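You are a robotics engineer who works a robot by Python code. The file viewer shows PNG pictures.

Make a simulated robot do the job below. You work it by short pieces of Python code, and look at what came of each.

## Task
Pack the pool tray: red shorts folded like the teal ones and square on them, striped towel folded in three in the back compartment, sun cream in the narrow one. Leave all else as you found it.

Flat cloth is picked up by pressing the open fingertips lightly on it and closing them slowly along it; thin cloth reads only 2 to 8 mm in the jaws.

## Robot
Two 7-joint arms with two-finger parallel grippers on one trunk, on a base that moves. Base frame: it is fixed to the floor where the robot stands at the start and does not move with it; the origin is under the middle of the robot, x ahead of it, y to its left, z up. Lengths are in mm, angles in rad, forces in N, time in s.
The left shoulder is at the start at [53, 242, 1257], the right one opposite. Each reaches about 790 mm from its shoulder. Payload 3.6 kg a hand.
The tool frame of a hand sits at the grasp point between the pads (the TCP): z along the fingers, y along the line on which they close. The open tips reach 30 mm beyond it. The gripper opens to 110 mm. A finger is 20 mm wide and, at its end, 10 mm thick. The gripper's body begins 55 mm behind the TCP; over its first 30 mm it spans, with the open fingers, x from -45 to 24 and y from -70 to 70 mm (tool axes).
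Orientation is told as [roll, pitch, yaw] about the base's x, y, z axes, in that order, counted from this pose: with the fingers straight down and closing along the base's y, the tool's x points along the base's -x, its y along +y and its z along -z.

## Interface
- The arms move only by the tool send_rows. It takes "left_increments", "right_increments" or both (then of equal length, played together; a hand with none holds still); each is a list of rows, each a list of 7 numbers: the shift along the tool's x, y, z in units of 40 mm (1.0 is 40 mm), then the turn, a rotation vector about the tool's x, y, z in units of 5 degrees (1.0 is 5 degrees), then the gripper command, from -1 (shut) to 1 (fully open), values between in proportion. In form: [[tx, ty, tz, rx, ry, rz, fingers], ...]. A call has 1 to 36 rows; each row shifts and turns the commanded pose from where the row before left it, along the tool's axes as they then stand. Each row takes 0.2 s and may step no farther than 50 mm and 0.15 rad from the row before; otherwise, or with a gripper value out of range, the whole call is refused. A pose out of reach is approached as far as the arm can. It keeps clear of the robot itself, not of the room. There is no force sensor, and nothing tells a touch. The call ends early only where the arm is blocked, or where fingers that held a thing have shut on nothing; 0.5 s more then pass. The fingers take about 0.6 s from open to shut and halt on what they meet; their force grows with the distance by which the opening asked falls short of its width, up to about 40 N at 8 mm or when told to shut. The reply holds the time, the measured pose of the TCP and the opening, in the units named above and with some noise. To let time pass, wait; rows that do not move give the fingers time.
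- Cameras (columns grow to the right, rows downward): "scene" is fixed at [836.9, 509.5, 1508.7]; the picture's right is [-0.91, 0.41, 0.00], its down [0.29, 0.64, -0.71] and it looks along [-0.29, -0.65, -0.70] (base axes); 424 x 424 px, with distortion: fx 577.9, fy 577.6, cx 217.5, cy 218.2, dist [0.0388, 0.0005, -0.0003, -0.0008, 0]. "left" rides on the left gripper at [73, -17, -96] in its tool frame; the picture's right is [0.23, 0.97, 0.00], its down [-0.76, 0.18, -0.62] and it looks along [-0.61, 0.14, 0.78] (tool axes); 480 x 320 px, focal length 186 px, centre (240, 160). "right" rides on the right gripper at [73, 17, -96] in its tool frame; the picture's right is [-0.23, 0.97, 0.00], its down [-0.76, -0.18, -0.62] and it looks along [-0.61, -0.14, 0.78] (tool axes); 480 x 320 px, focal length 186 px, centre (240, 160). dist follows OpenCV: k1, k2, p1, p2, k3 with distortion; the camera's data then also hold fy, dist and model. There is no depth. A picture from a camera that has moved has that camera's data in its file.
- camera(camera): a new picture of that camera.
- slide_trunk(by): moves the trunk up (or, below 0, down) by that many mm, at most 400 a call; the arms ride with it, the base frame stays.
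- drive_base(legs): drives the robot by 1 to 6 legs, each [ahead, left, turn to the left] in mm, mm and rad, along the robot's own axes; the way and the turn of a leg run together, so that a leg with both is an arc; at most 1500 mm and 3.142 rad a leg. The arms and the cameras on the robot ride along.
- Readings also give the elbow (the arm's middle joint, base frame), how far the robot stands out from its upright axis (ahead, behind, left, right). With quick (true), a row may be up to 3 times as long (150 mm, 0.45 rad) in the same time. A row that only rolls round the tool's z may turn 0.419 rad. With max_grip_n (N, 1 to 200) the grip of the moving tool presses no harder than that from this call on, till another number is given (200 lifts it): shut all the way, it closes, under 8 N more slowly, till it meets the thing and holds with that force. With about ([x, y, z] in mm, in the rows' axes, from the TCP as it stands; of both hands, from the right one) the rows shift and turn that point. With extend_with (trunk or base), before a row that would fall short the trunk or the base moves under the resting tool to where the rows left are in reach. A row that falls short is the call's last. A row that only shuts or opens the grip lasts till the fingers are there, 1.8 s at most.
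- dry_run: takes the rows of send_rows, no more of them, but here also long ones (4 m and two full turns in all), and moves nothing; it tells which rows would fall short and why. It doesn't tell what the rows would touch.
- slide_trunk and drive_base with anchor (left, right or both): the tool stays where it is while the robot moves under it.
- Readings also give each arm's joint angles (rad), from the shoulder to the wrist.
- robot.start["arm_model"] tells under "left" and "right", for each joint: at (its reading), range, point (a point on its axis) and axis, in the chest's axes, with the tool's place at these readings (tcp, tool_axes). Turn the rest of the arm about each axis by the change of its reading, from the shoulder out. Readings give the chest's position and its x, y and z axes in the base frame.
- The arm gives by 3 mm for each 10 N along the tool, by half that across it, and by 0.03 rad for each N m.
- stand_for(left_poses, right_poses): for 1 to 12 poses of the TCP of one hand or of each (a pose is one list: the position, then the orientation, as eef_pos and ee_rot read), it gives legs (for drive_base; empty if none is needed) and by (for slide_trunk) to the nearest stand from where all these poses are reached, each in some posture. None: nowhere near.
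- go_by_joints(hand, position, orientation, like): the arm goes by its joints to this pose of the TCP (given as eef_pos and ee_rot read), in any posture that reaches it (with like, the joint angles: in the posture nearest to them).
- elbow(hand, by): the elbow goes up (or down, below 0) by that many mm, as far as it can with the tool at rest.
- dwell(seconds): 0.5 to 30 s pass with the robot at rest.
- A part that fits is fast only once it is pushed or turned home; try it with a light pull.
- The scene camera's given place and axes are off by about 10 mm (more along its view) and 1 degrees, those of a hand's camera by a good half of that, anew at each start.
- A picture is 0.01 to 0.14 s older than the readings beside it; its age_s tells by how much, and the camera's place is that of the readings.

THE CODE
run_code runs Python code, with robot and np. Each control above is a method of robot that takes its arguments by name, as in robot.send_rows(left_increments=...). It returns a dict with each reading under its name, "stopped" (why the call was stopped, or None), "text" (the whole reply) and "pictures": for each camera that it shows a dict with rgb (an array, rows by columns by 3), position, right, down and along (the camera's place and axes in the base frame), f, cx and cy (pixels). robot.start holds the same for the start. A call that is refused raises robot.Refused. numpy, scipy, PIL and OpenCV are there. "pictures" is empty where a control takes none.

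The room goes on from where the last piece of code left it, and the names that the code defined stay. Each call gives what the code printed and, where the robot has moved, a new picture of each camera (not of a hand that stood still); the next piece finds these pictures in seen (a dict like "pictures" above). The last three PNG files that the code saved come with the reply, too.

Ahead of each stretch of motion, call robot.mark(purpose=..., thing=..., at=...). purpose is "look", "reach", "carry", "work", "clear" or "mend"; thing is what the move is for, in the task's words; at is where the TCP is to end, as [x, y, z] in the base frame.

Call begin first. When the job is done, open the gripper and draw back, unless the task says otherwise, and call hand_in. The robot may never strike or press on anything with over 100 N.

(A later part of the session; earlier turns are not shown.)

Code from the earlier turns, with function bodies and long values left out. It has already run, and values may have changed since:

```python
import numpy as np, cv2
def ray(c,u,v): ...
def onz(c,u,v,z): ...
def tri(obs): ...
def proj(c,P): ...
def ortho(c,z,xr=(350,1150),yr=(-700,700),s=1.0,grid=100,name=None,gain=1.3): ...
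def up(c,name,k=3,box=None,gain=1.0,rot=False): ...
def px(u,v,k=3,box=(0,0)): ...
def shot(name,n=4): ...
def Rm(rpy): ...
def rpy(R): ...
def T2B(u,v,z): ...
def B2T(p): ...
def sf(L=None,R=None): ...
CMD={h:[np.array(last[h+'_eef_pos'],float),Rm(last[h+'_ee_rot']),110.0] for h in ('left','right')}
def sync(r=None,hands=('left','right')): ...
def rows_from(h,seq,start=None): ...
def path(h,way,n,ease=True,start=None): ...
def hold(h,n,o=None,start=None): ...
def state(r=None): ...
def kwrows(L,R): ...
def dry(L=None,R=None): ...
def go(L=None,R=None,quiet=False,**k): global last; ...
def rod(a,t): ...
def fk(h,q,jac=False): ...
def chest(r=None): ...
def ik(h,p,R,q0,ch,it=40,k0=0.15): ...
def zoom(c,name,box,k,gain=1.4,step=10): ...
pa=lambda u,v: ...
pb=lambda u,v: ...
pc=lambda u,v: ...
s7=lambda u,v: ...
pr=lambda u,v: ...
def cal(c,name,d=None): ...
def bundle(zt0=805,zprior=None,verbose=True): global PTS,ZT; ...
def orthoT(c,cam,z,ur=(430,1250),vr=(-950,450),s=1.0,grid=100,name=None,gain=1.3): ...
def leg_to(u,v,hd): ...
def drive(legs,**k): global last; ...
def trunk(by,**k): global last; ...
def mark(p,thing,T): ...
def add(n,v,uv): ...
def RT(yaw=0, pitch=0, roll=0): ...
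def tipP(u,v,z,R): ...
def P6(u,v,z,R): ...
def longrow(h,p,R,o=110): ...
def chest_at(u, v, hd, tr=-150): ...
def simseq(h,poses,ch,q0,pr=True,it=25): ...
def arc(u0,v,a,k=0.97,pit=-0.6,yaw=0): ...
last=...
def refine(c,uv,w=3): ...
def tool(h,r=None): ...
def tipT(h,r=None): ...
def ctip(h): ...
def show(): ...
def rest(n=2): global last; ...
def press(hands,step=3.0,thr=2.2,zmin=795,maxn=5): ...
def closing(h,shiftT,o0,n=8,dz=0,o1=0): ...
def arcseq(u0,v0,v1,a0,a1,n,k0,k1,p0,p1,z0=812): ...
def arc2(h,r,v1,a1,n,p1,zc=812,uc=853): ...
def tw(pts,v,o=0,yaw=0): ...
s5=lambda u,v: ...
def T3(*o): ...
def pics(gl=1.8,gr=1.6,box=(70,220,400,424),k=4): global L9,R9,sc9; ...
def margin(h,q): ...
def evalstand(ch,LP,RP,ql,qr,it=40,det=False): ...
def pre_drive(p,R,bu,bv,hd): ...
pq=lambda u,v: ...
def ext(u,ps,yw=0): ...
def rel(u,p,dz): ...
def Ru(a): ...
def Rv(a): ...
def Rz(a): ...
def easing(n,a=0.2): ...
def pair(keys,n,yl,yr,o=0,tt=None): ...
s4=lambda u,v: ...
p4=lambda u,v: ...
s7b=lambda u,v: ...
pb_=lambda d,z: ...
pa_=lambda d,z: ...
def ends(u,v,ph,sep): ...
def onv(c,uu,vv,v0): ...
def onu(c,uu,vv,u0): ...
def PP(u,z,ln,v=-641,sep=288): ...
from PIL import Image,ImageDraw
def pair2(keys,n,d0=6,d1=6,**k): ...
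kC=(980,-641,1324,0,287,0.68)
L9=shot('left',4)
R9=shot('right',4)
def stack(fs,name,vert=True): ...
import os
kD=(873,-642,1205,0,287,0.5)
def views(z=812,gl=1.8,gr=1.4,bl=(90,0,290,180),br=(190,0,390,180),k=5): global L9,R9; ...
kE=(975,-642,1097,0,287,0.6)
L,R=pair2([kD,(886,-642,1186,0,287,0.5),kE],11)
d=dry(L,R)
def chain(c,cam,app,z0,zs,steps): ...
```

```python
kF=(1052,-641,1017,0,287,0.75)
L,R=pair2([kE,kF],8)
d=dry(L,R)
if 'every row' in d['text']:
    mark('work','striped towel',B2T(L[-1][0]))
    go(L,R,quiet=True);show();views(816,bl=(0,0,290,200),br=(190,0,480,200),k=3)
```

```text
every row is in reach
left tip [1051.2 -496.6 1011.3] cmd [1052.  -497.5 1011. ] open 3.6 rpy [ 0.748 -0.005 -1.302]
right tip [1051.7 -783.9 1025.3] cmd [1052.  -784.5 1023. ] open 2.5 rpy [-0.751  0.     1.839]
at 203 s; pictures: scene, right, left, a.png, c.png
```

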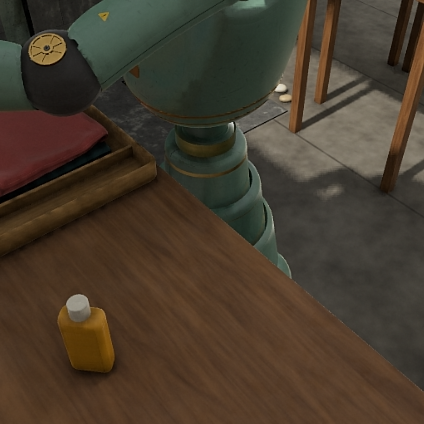

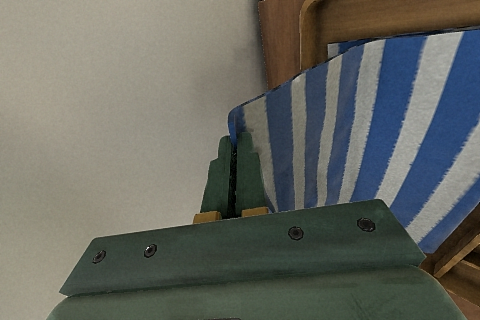

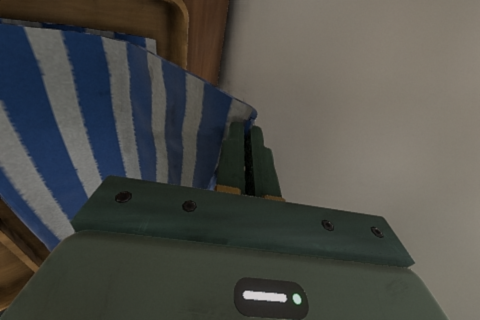

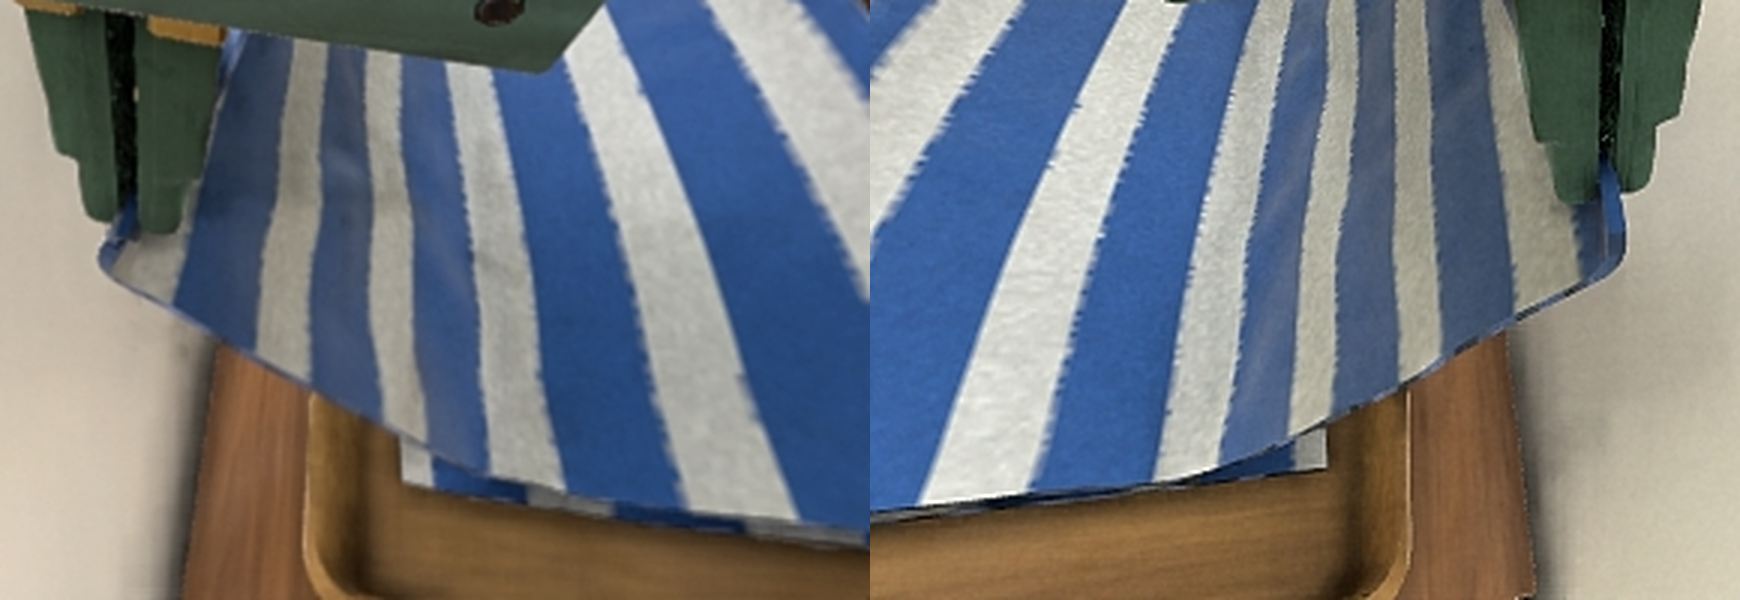

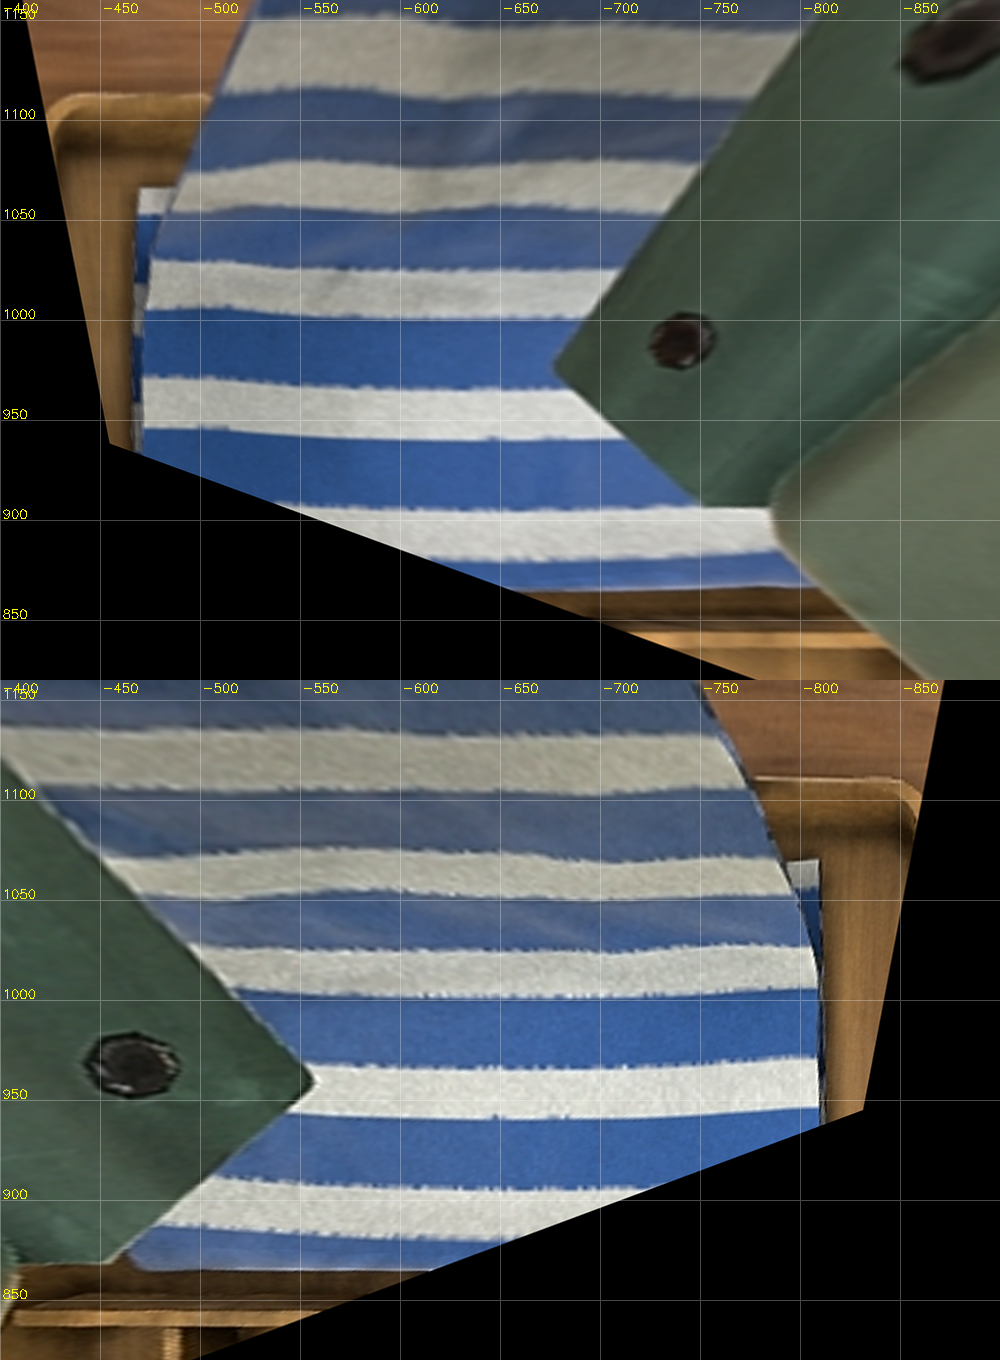

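```python
kG=(965,-640,918,0,287,0.62)
L,R=pair2([kF,(1040,-641,997,0,287,0.73),kG],10,6,4)
d=dry(L,R)
if 'every row' in d['text']:
    mark('work','striped towel',B2T(L[-1][0]))
    go(L,R,quiet=True);show();views(822,bl=(0,0,330,200),br=(150,0,480,200),k=3)
```

```text
every row is in reach
left tip [ 964.7 -495.1  914.4] cmd [ 965.  -496.5  914. ] open 3.6 rpy [ 0.622  0.    -1.304]
right tip [ 964.1 -783.   923.9] cmd [ 965.  -783.5  922. ] open 2.5 rpy [-0.62  -0.002  1.838]
at 206 s; pictures: scene, right, left, a.png, c.png
```

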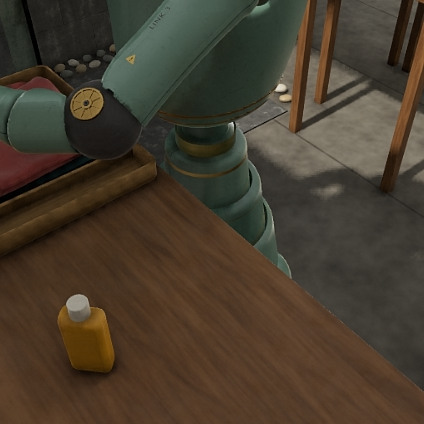

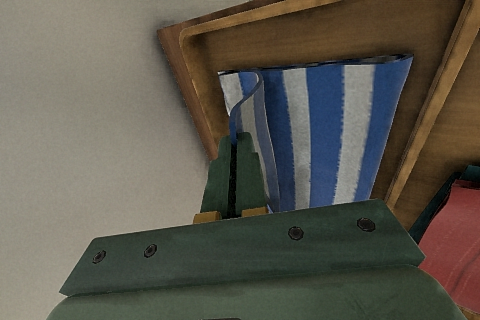

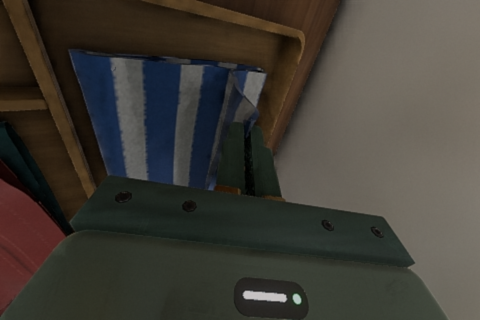

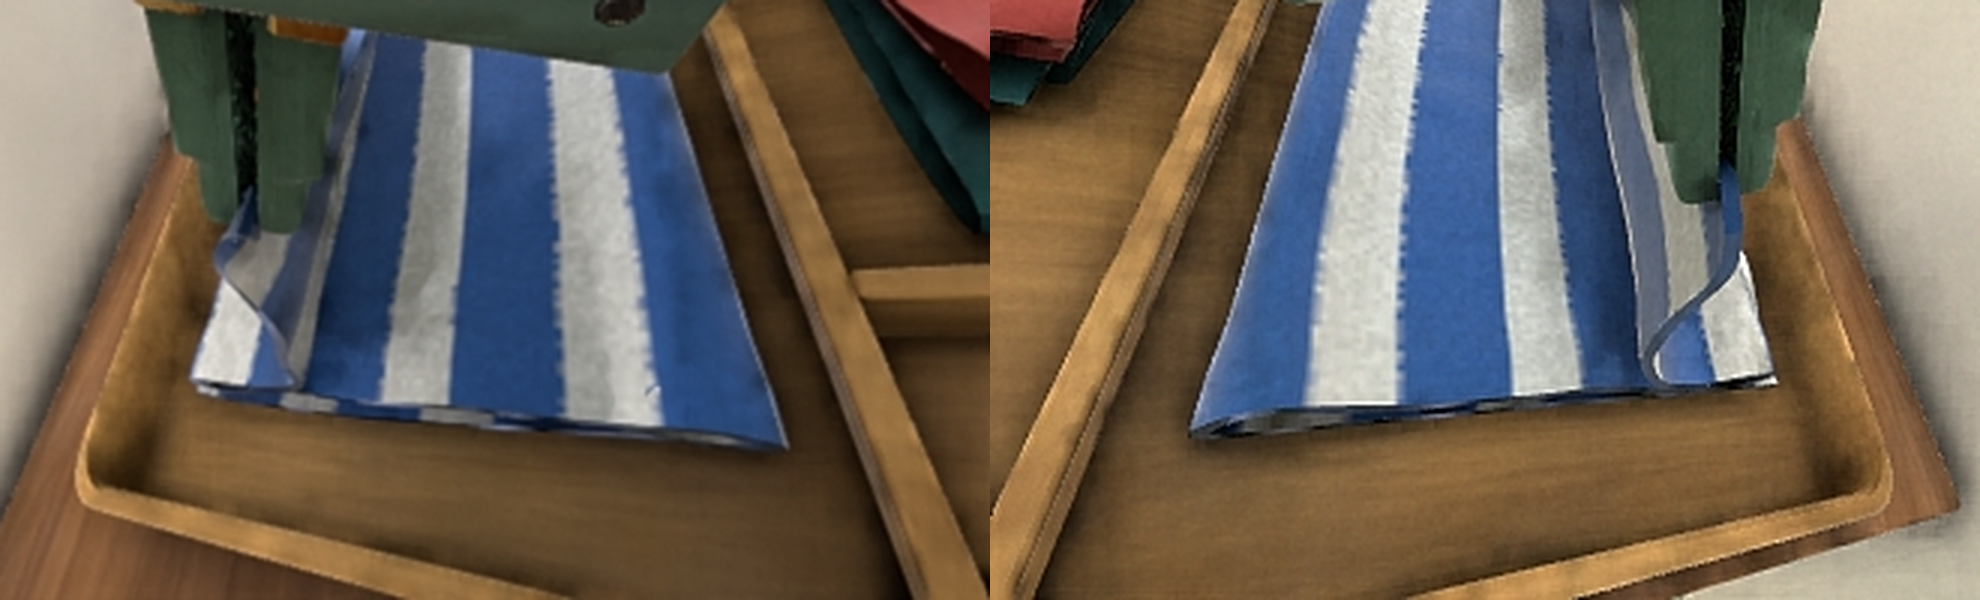

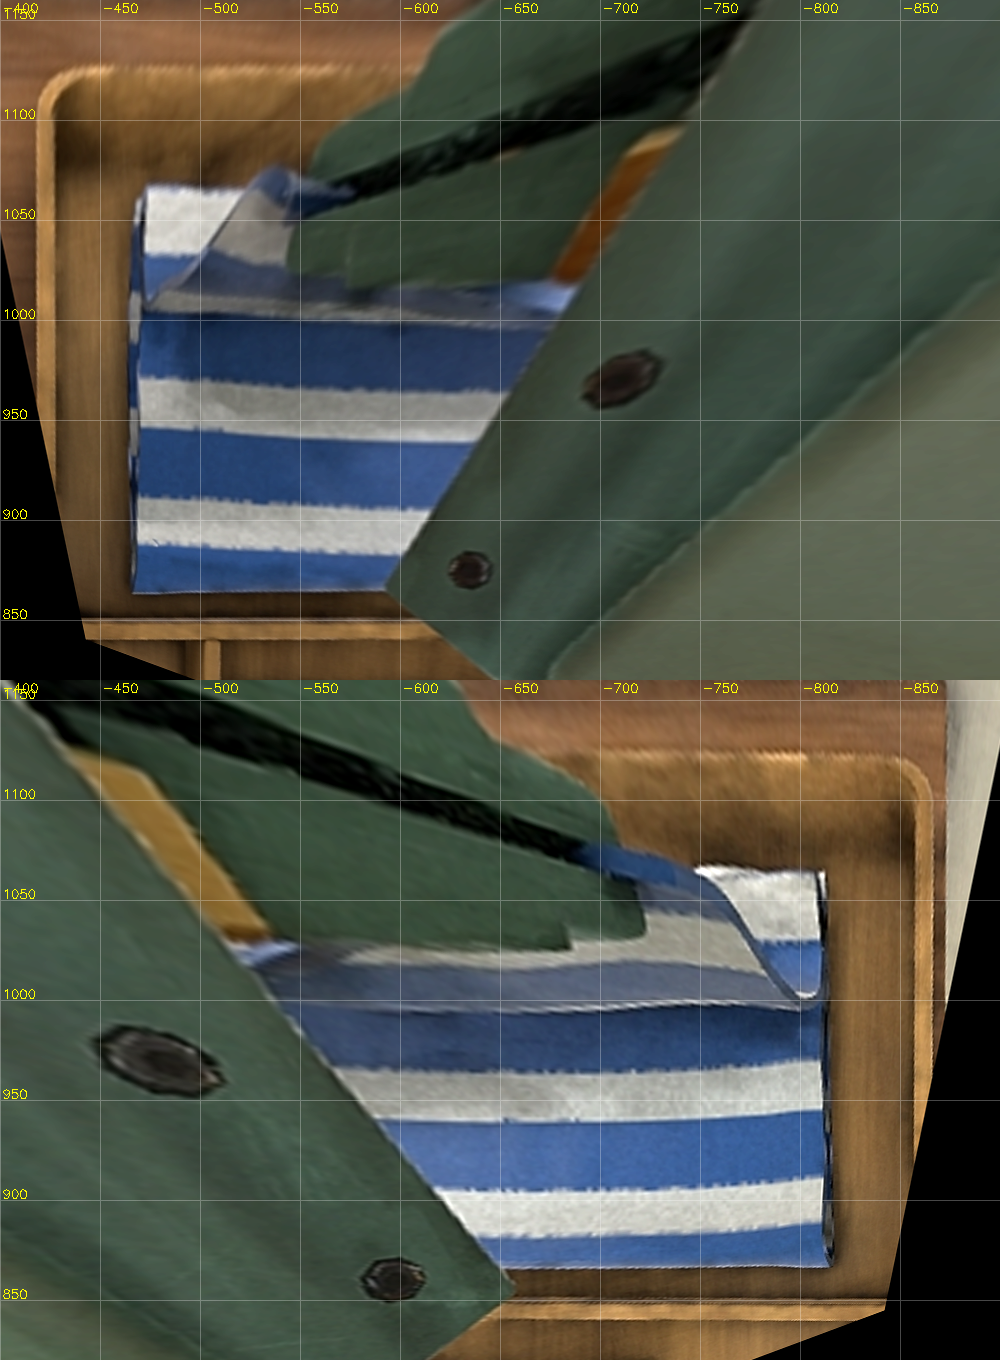

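```python
kH=(894,-640,833,-0.03,287,0.58)
L,R=pair2([kG,(922,-640,868,-0.015,287,0.6),kH],9,4,0)
d=dry(L,R)
if 'every row' in d['text']:
    mark('work','striped towel',B2T(L[-1][0]))
    go(L,R,quiet=True);show();views(822,bl=(60,0,390,200),br=(90,0,420,200),k=3)
```

```text
every row is in reach
left tip [ 897.6 -495.6  834.2] cmd [ 898.3 -496.6  833. ] open 3.6 rpy [ 0.581  0.    -1.332]
right tip [ 889.5 -782.6  834.7] cmd [ 889.7 -783.4  833. ] open 2.5 rpy [-0.583 -0.003  1.805]
at 209 s; pictures: scene, right, left, a.png, c.png
```

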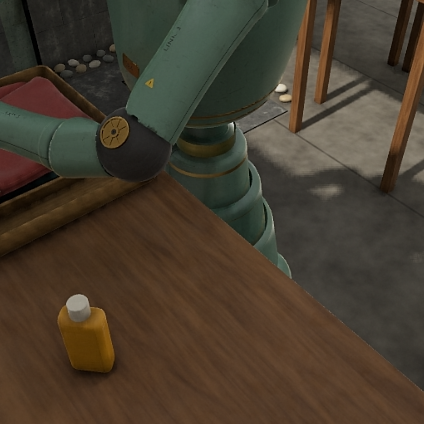

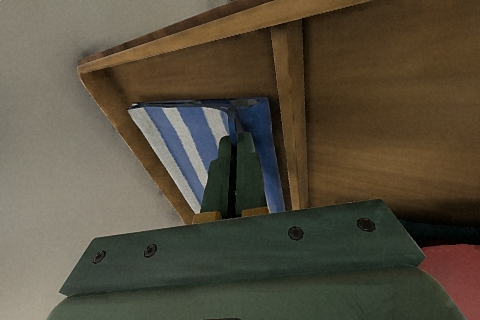

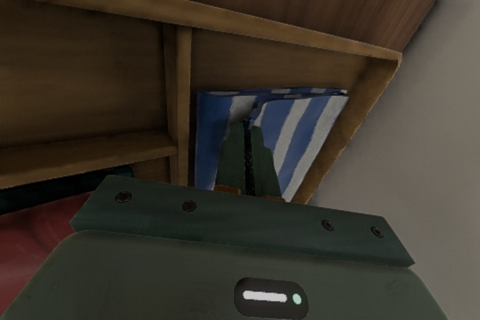

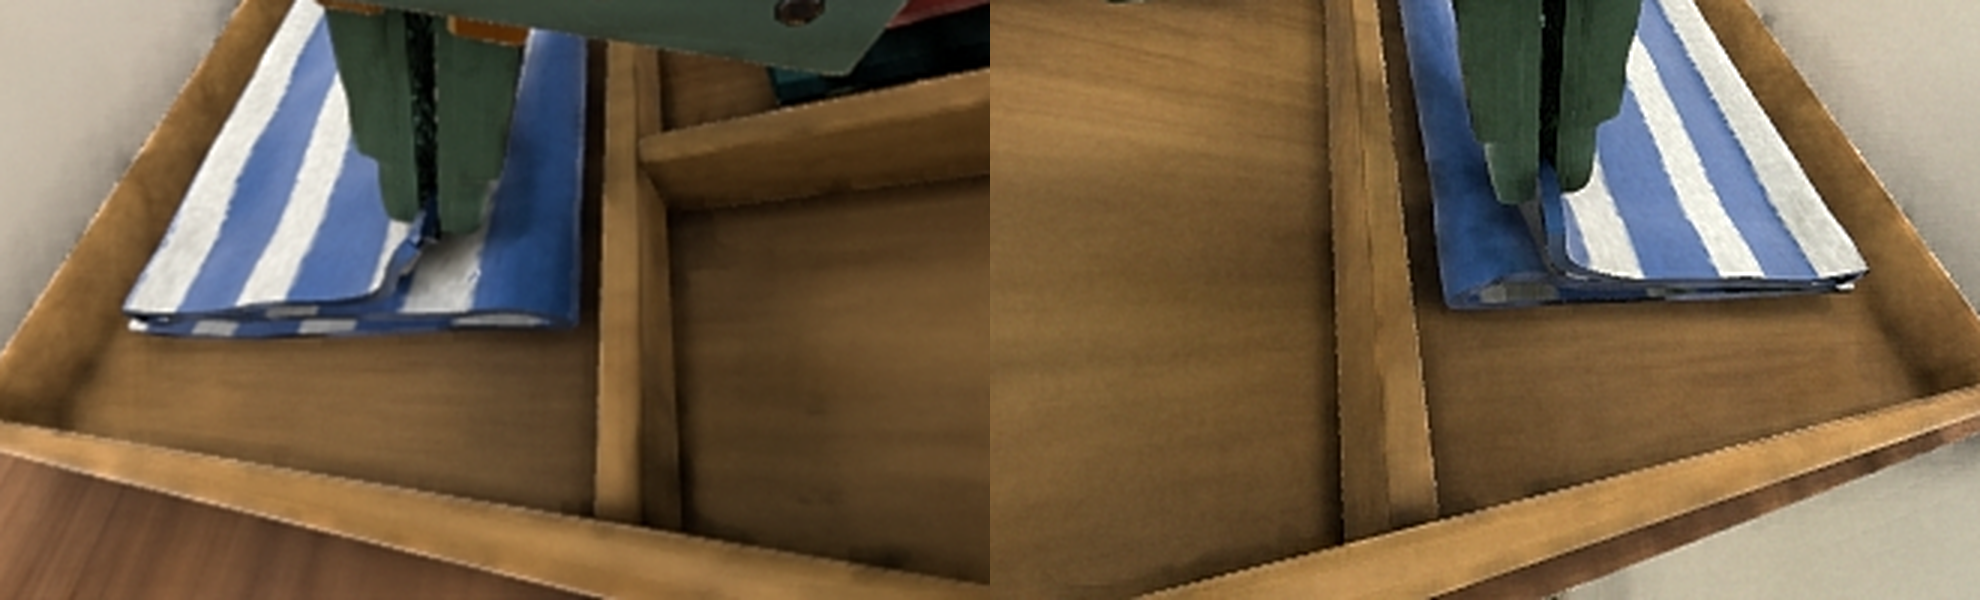

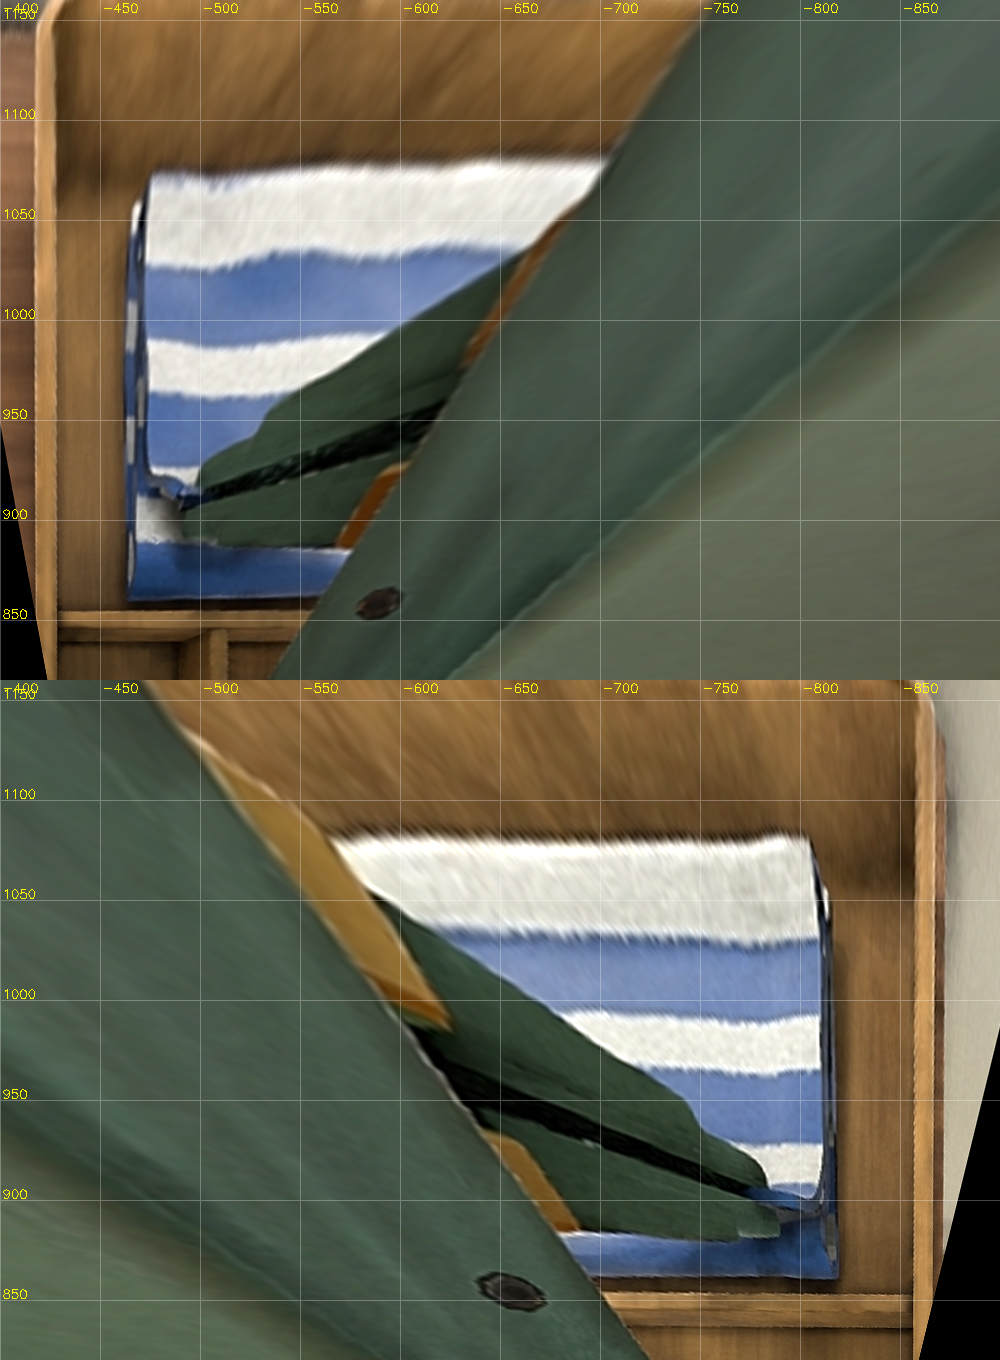

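```python
def rel(h,steps):
    p,Q,_=CMD[h];return [(p+T2B(du,0,dz),Q,o) for du,dz,o in steps]
st=[(0,2,8),(-1,4.5,16),(-3,7,22),(-9,8,22),(-17,10,22),(-26,16,22),(-34,32,22),(-40,55,22),(-44,82,22),(-46,105,22),(-47,120,22),(-47,125,22)]
L=rel('left',st);R=rel('right',st)
d=dry(L,R)
if 'every row' in d['text']:
    mark('clear','striped towel',B2T(L[-1][0]))
    go(L,R,quiet=True);show();views(824,bl=(100,0,430,200),br=(50,0,380,200),k=3)
```

```text
every row is in reach
left tip [ 851.1 -495.4  958.5] cmd [ 851.3 -496.6  958. ] open 22.4 rpy [ 0.581 -0.002 -1.335]
right tip [ 842.9 -783.   960.1] cmd [ 842.7 -783.4  958. ] open 21.7 rpy [-0.581 -0.003  1.805]
at 212 s; pictures: scene, right, left, a.png, c.png
```

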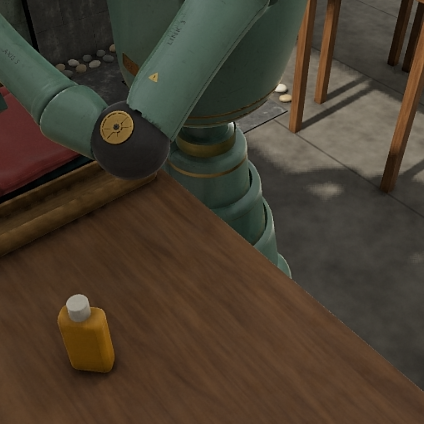

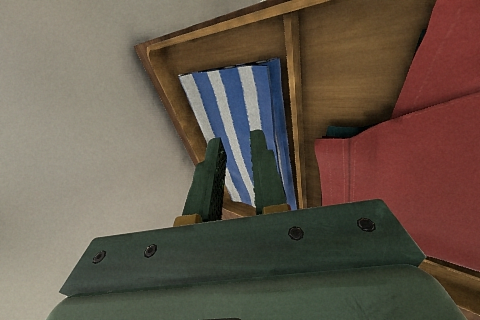

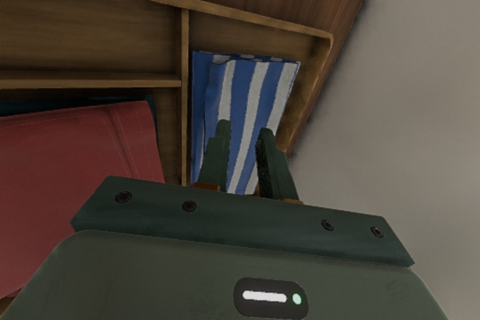

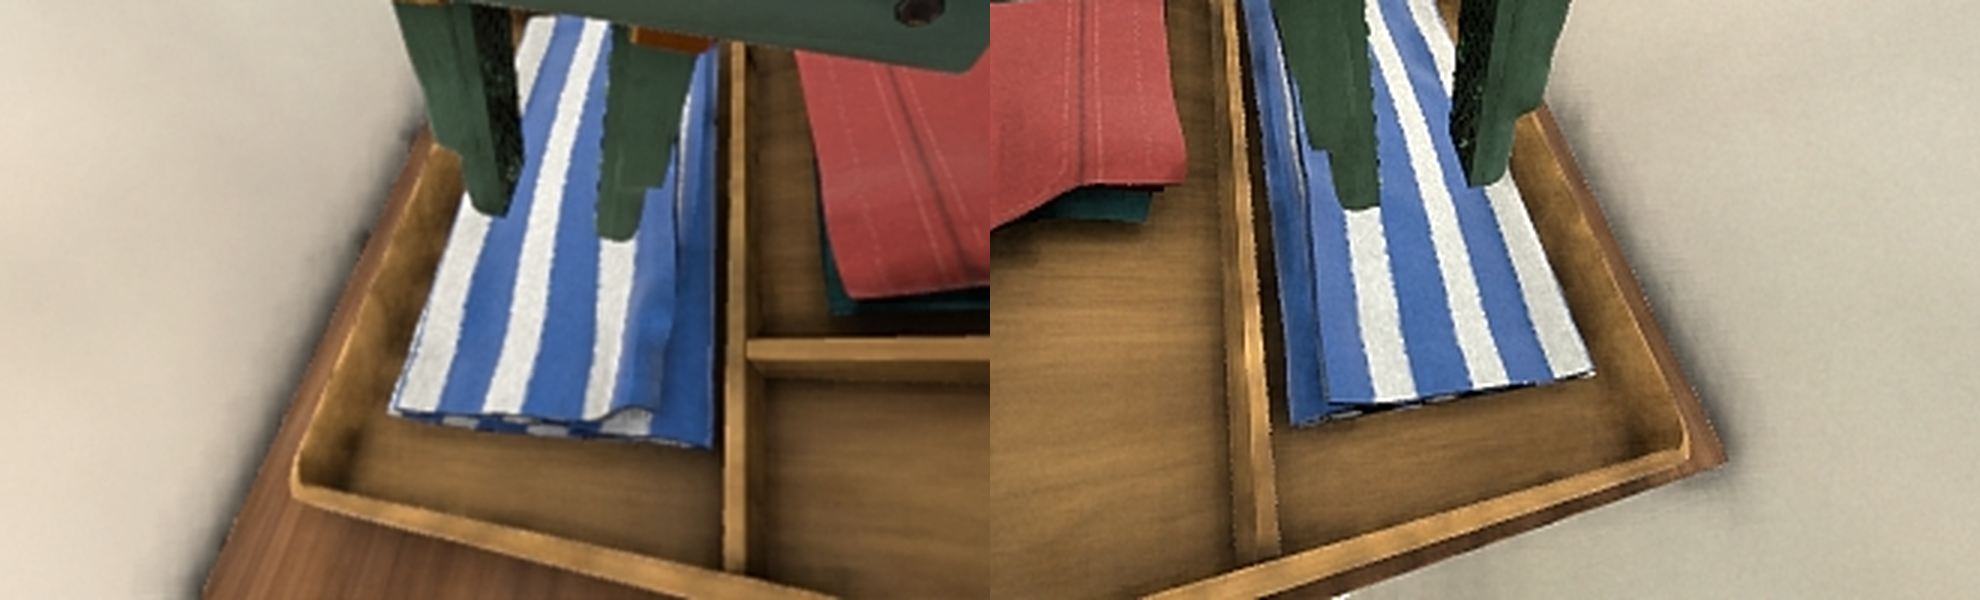

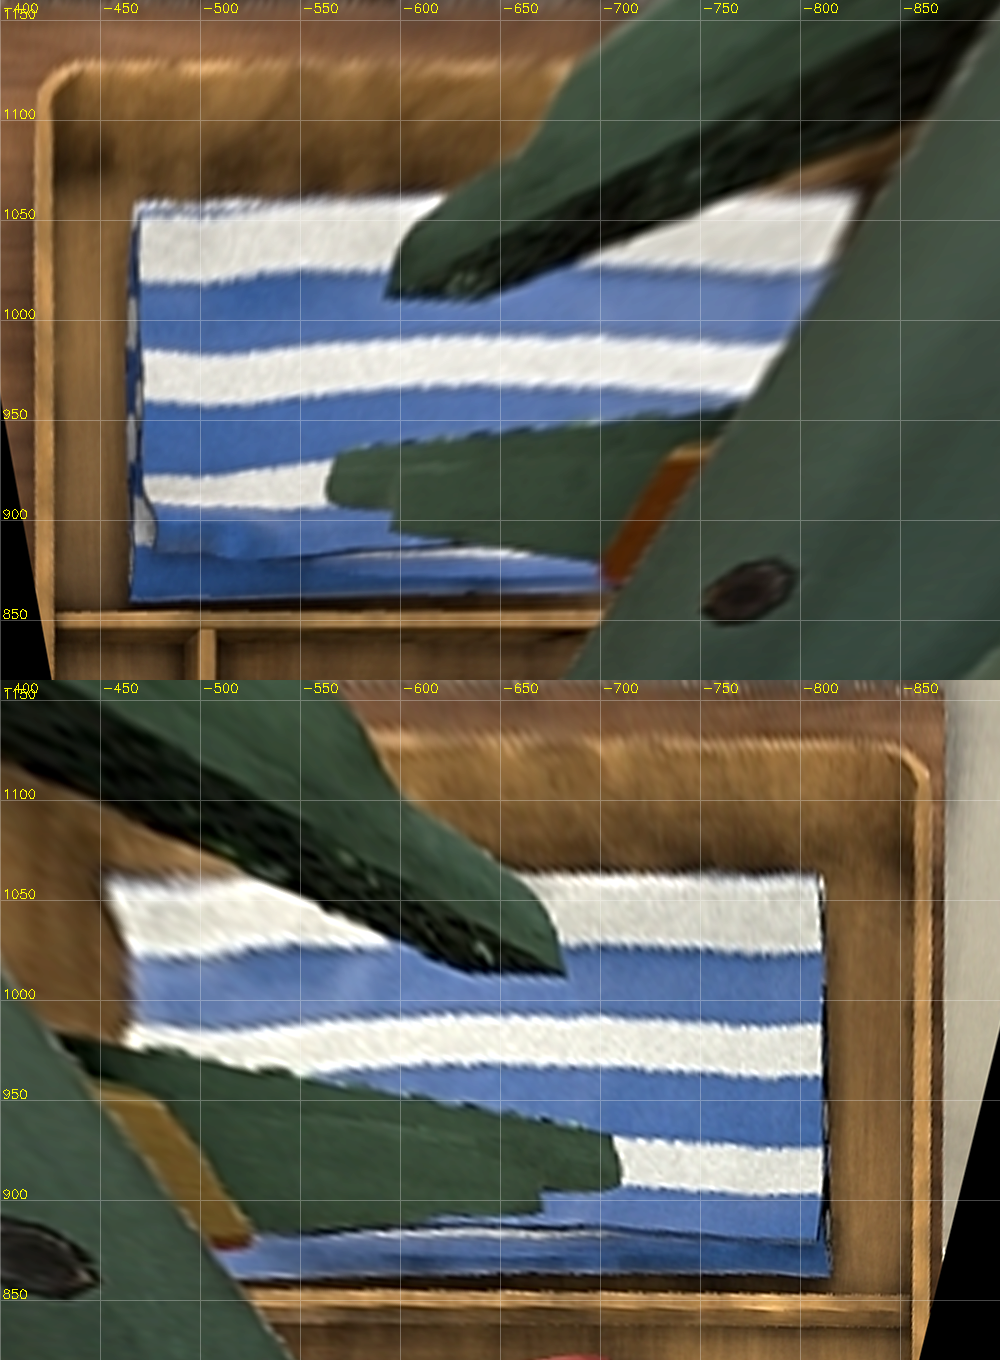

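```python
sc9=shot('scene',4);C=cal(sc9,'scene')
box=(40,280,140,390);k=9
im=Image.fromarray(np.clip(sc9['rgb']*1.9,0,255).astype(np.uint8)).crop(box).resize(((box[2]-box[0])*k,(box[3]-box[1])*k),Image.BICUBIC)
def bottle(dr,c,f,u,v,ang,w=62,t=32,col='red'):
    e=np.array([np.cos(ang),np.sin(ang)]);n=np.array([-e[1],e[0]])
    for z in (803,912):
        P=[T2B(*(np.array([u,v])+a*w/2*e+b*t/2*n),z) for a,b in ((1,1),(1,-1),(-1,-1),(-1,1),(1,1))]
        dr.line([tuple(f(q)) for q in proj(c,np.array(P))],fill=col,width=1)
    P=[T2B(u+13*np.cos(a),v+13*np.sin(a),939) for a in np.linspace(0,6.3,30)]
    dr.line([tuple(f(q)) for q in proj(c,np.array(P))],fill=col,width=1)
bottle(ImageDraw.Draw(im),C,lambda q:(q-box[:2]+.5)*k,804,-162,np.radians(-26))
im.save('c.png')
up(L9,'a.png',gain=1.9,k=9,rot=True,box=(180,35,310,125))
```

```text
at 212 s; pictures: c.png, a.png
```

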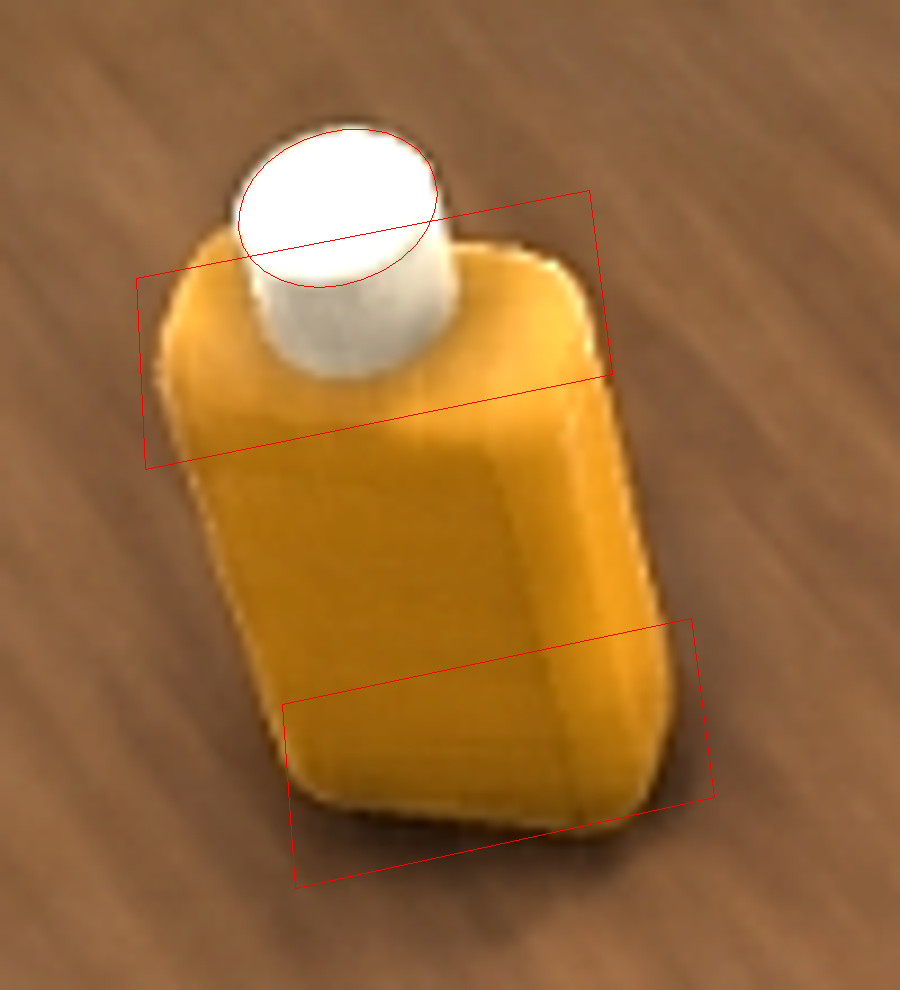

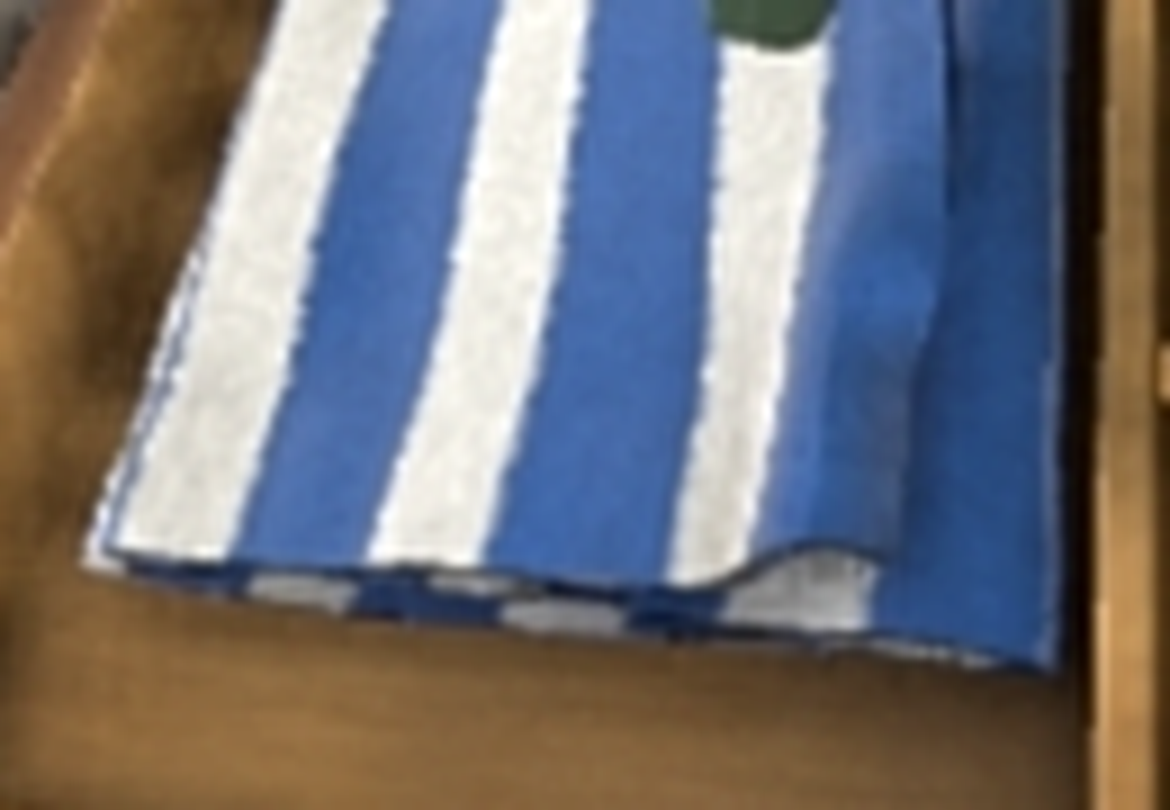

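```python
f=lambda q:px(*q,k,box[:2])
a=B2T(onz(C,*f((335,805)),804));b=B2T(onz(C,*f((580,833)),804));print(a,b,np.degrees(np.arctan2(*(a-b)[[1,0]])))
a=B2T(onz(C,*f((215,405)),905));b=B2T(onz(C,*f((490,450)),905));print(a,b,np.degrees(np.arctan2(*(a-b)[[1,0]])))
im=Image.fromarray(np.clip(sc9['rgb']*1.9,0,255).astype(np.uint8)).crop(box).resize(((box[2]-box[0])*k,(box[3]-box[1])*k),Image.BICUBIC)
bottle(ImageDraw.Draw(im),C,lambda q:(q-box[:2]+.5)*k,804,-162,np.radians(-48),62,34);im.save('c.png')
ql=np.array(last['left_joint angles']);qr=np.array(last['right_joint angles'])
ch=(np.array(last['chest position'],float),np.array(last['chest axes'],float).T)
Rb=RT(np.radians(-48))
for yw in (-48,):
    Rb=RT(np.radians(yw));simseq('left',[(tipP(830,-330,985,RT(np.radians(-70))),RT(np.radians(-70))),(tipP(804,-162,975,Rb),Rb),(tipP(804,-162,878,Rb),Rb)],ch,ql)
for u in (680,720,760):
    for yw in (0,-np.pi):
        Q=RT(yw);print(u,yw);simseq('left',[(tipP(u,-300,940,RT(yw/2-0.42)),RT(yw/2-0.42)),(tipP(u,-464,940,Q),Q),(tipP(u,-464,885,Q),Q)],ch,ql)
```

```text
[ 827.56002202 -168.88802053  804.        ] [ 801.96570762 -141.21766785  804.        ] -47.232024723864875
[ 825.45951858 -169.48600596  905.        ] [ 800.54723246 -138.98547715  905.        ] -50.75866529491661
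   left [ 830. -330. 1015.] [ 1.27  0.77 -1.21  1.79  2.04 -2.11  0.56] 0 [ 665.  -94. 1174.]
   left [ 804. -162. 1005.] [ 1.16  1.22 -1.16  1.86  2.   -1.89  0.48] 0 [ 567.    4. 1204.]
   left [ 804. -162.  908.] [ 0.97  1.15 -1.2   1.74  1.74 -1.62  0.33] 0 [ 570.   -7. 1168.]
680 0
   left [ 680. -300.  970.] [ 0.95  1.04 -1.16  2.36  1.85 -2.03  1.59] 0 [ 587.  -26. 1148.]
   left [ 680. -464.  970.] [ 1.34  0.49 -1.57  2.12  1.87 -1.93  2.37] 0 [ 702. -175. 1164.]
   left [ 680. -464.  915.] [ 1.23  0.48 -1.63  2.04  1.69 -1.83  2.28] 0 [ 690. -176. 1134.]
680 -3.141592653589793
   left [ 680. -300.  970.] [ 0.97  1.05 -1.19  2.36  1.84 -2.01  0.02] 0 [ 589.  -26. 1152.]
   left [ 680. -464.  970.] [ 1.23  0.48 -1.47  2.12  1.89 -2.07 -0.73] 0 [ 692. -176. 1139.]
   left [ 680. -464.  915.] [ 1.14  0.48 -1.54  2.04  1.69 -1.94 -0.85] 0 [ 680. -175. 1114.]
720 0
   left [ 720. -300.  970.] [ 0.98  0.99 -1.13  2.22  1.88 -2.04  1.5 ] 0 [ 600.  -37. 1145.]
   left [ 720. -464.  970.] [ 1.32  0.49 -1.52  1.99  1.89 -1.95  2.23] 0 [ 701. -175. 1162.]
   left [ 720. -464.  915.] [ 1.22  0.48 -1.57  1.91  1.71 -1.83  2.14] 0 [ 690. -177. 1133.]
720 -3.141592653589793
   left [ 720. -300.  970.] [ 1.02  1.   -1.18  2.22  1.87 -2.   -0.08] 0 [ 602.  -36. 1152.]
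   left [ 720. -464.  970.] [ 1.24  0.48 -1.42  1.99  1.9  -2.06 -0.87] 0 [ 693. -176. 1141.]
   left [ 720. -464.  915.] [ 1.15  0.47 -1.49  1.91  1.71 -1.92 -0.99] 0 [ 682. -177. 1117.]
760 0
   left [ 760. -300.  970.] [ 1.02  0.93 -1.12  2.06  1.89 -2.05  1.4 ] 0 [ 614.  -51. 1143.]
   left [ 760. -464.  970.] [ 1.31  0.47 -1.47  1.85  1.89 -1.95  2.1 ] 0 [ 702. -180. 1161.]
   left [ 760. -464.  915.] [ 1.22  0.46 -1.51  1.77  1.73 -1.83  2.  ] 0 [ 692. -184. 1133.]
760 -3.141592653589793
   left [ 760. -300.  970.] [ 1.07  0.95 -1.18  2.06  1.89 -2.   -0.18] 0 [ 617.  -49. 1152.]
   left [ 760. -464.  970.] [ 1.24  0.46 -1.38  1.85  1.9  -2.05 -1.01] 0 [ 696. -182. 1143.]
   left [ 760. -464.  915.] [ 1.16  0.45 -1.44  1.77  1.72 -1.9  -1.13] 0 [ 686. -185. 1119.]
at 212 s; pictures: c.png
```

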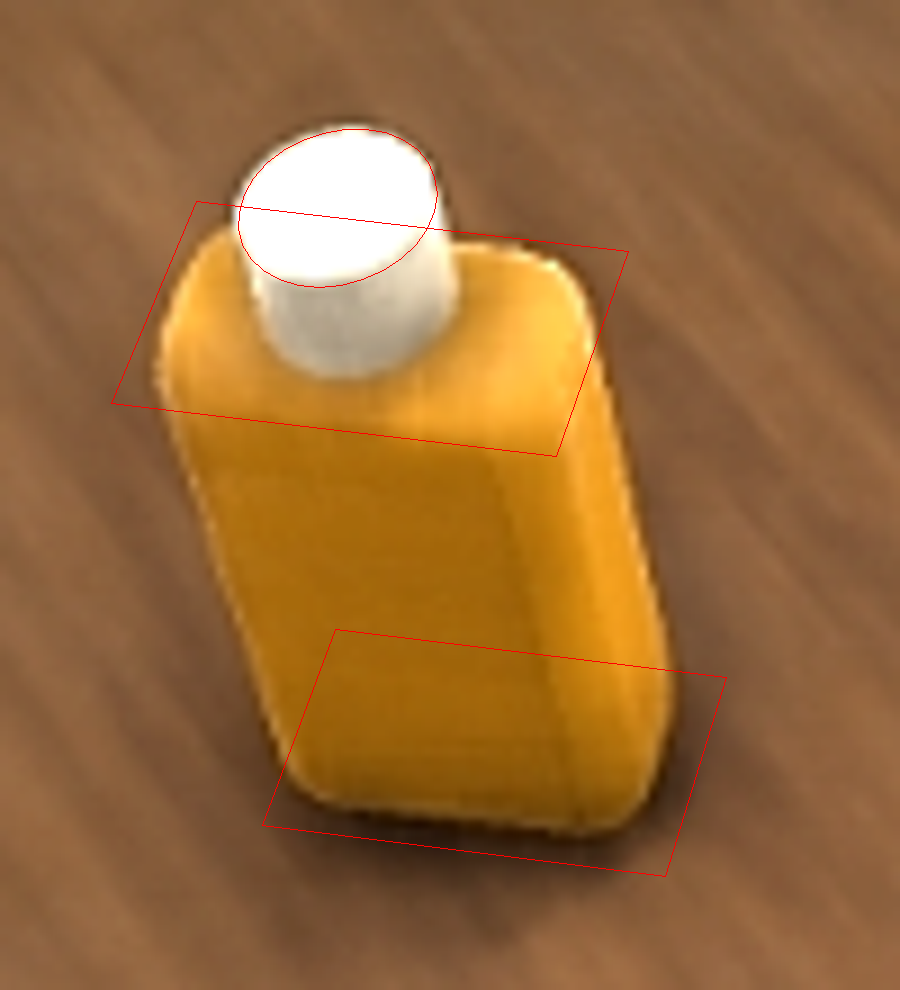

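```python
Rb=RT(np.radians(-47));Rm1=Rv(-0.25)@RT(np.radians(-70))
L=path('left',[(tipP(830,-340,990,Rm1),Rm1,50),(tipP(806,-180,982,Rb),Rb,66),(tipP(804,-162,960,Rb),Rb,66)],14)
Rr=Rv(-0.2)@RT(np.pi/2)
R=path('right',[(tipP(740,-800,1070,Rr),Rr,110)],14)
d=dry(L,R)
if 'every row' in d['text']:
    mark('reach','sun cream',(804,-162,990))
    go(L,R);show();pics(box=(0,200,260,424),k=4)
    orthoT(R9,'right',830,(480,1160),(-900,-380),1.6,50,'b.png',1.4)
```

```text
every row is in reach
left T [ 803.6 -161.9  989.6] rpy [-0.002  0.002 -0.558] open 66.3 | cmd-meas [0.4 0.  0.4] q [ 0.88  1.16 -0.84  1.85  1.96 -2.01  0.53] elb [ 563.   -3. 1168.]
right T [ 734.1 -798.9 1101.6] rpy [-0.204  0.002  1.834] open 108.7 | cmd-meas [ 0.2 -1.1 -2.2] q [ 1.18  0.94 -0.87  2.15  2.18 -2.35  0.22] elb [  523. -1004.  1179.]
base T [ 334.2 -503.4] 0.155 chest [ 370. -503. 1258.] [0.984, 0.1528, -0.0916] t 215.6 stopped None [500.0, 320.0, 590.0, 560.0] [-372.0, 392.0]
left tip [ 803.6 -161.9  959.6] cmd [ 804. -162.  960.] open 66.3 rpy [-0.002  0.002 -0.558]
right tip [ 740.2 -798.9 1072.2] cmd [ 740. -800. 1070.] open 108.7 rpy [-0.204  0.002  1.834]
at 216 s; pictures: scene, right, left, a.png, c.png, b.png
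```

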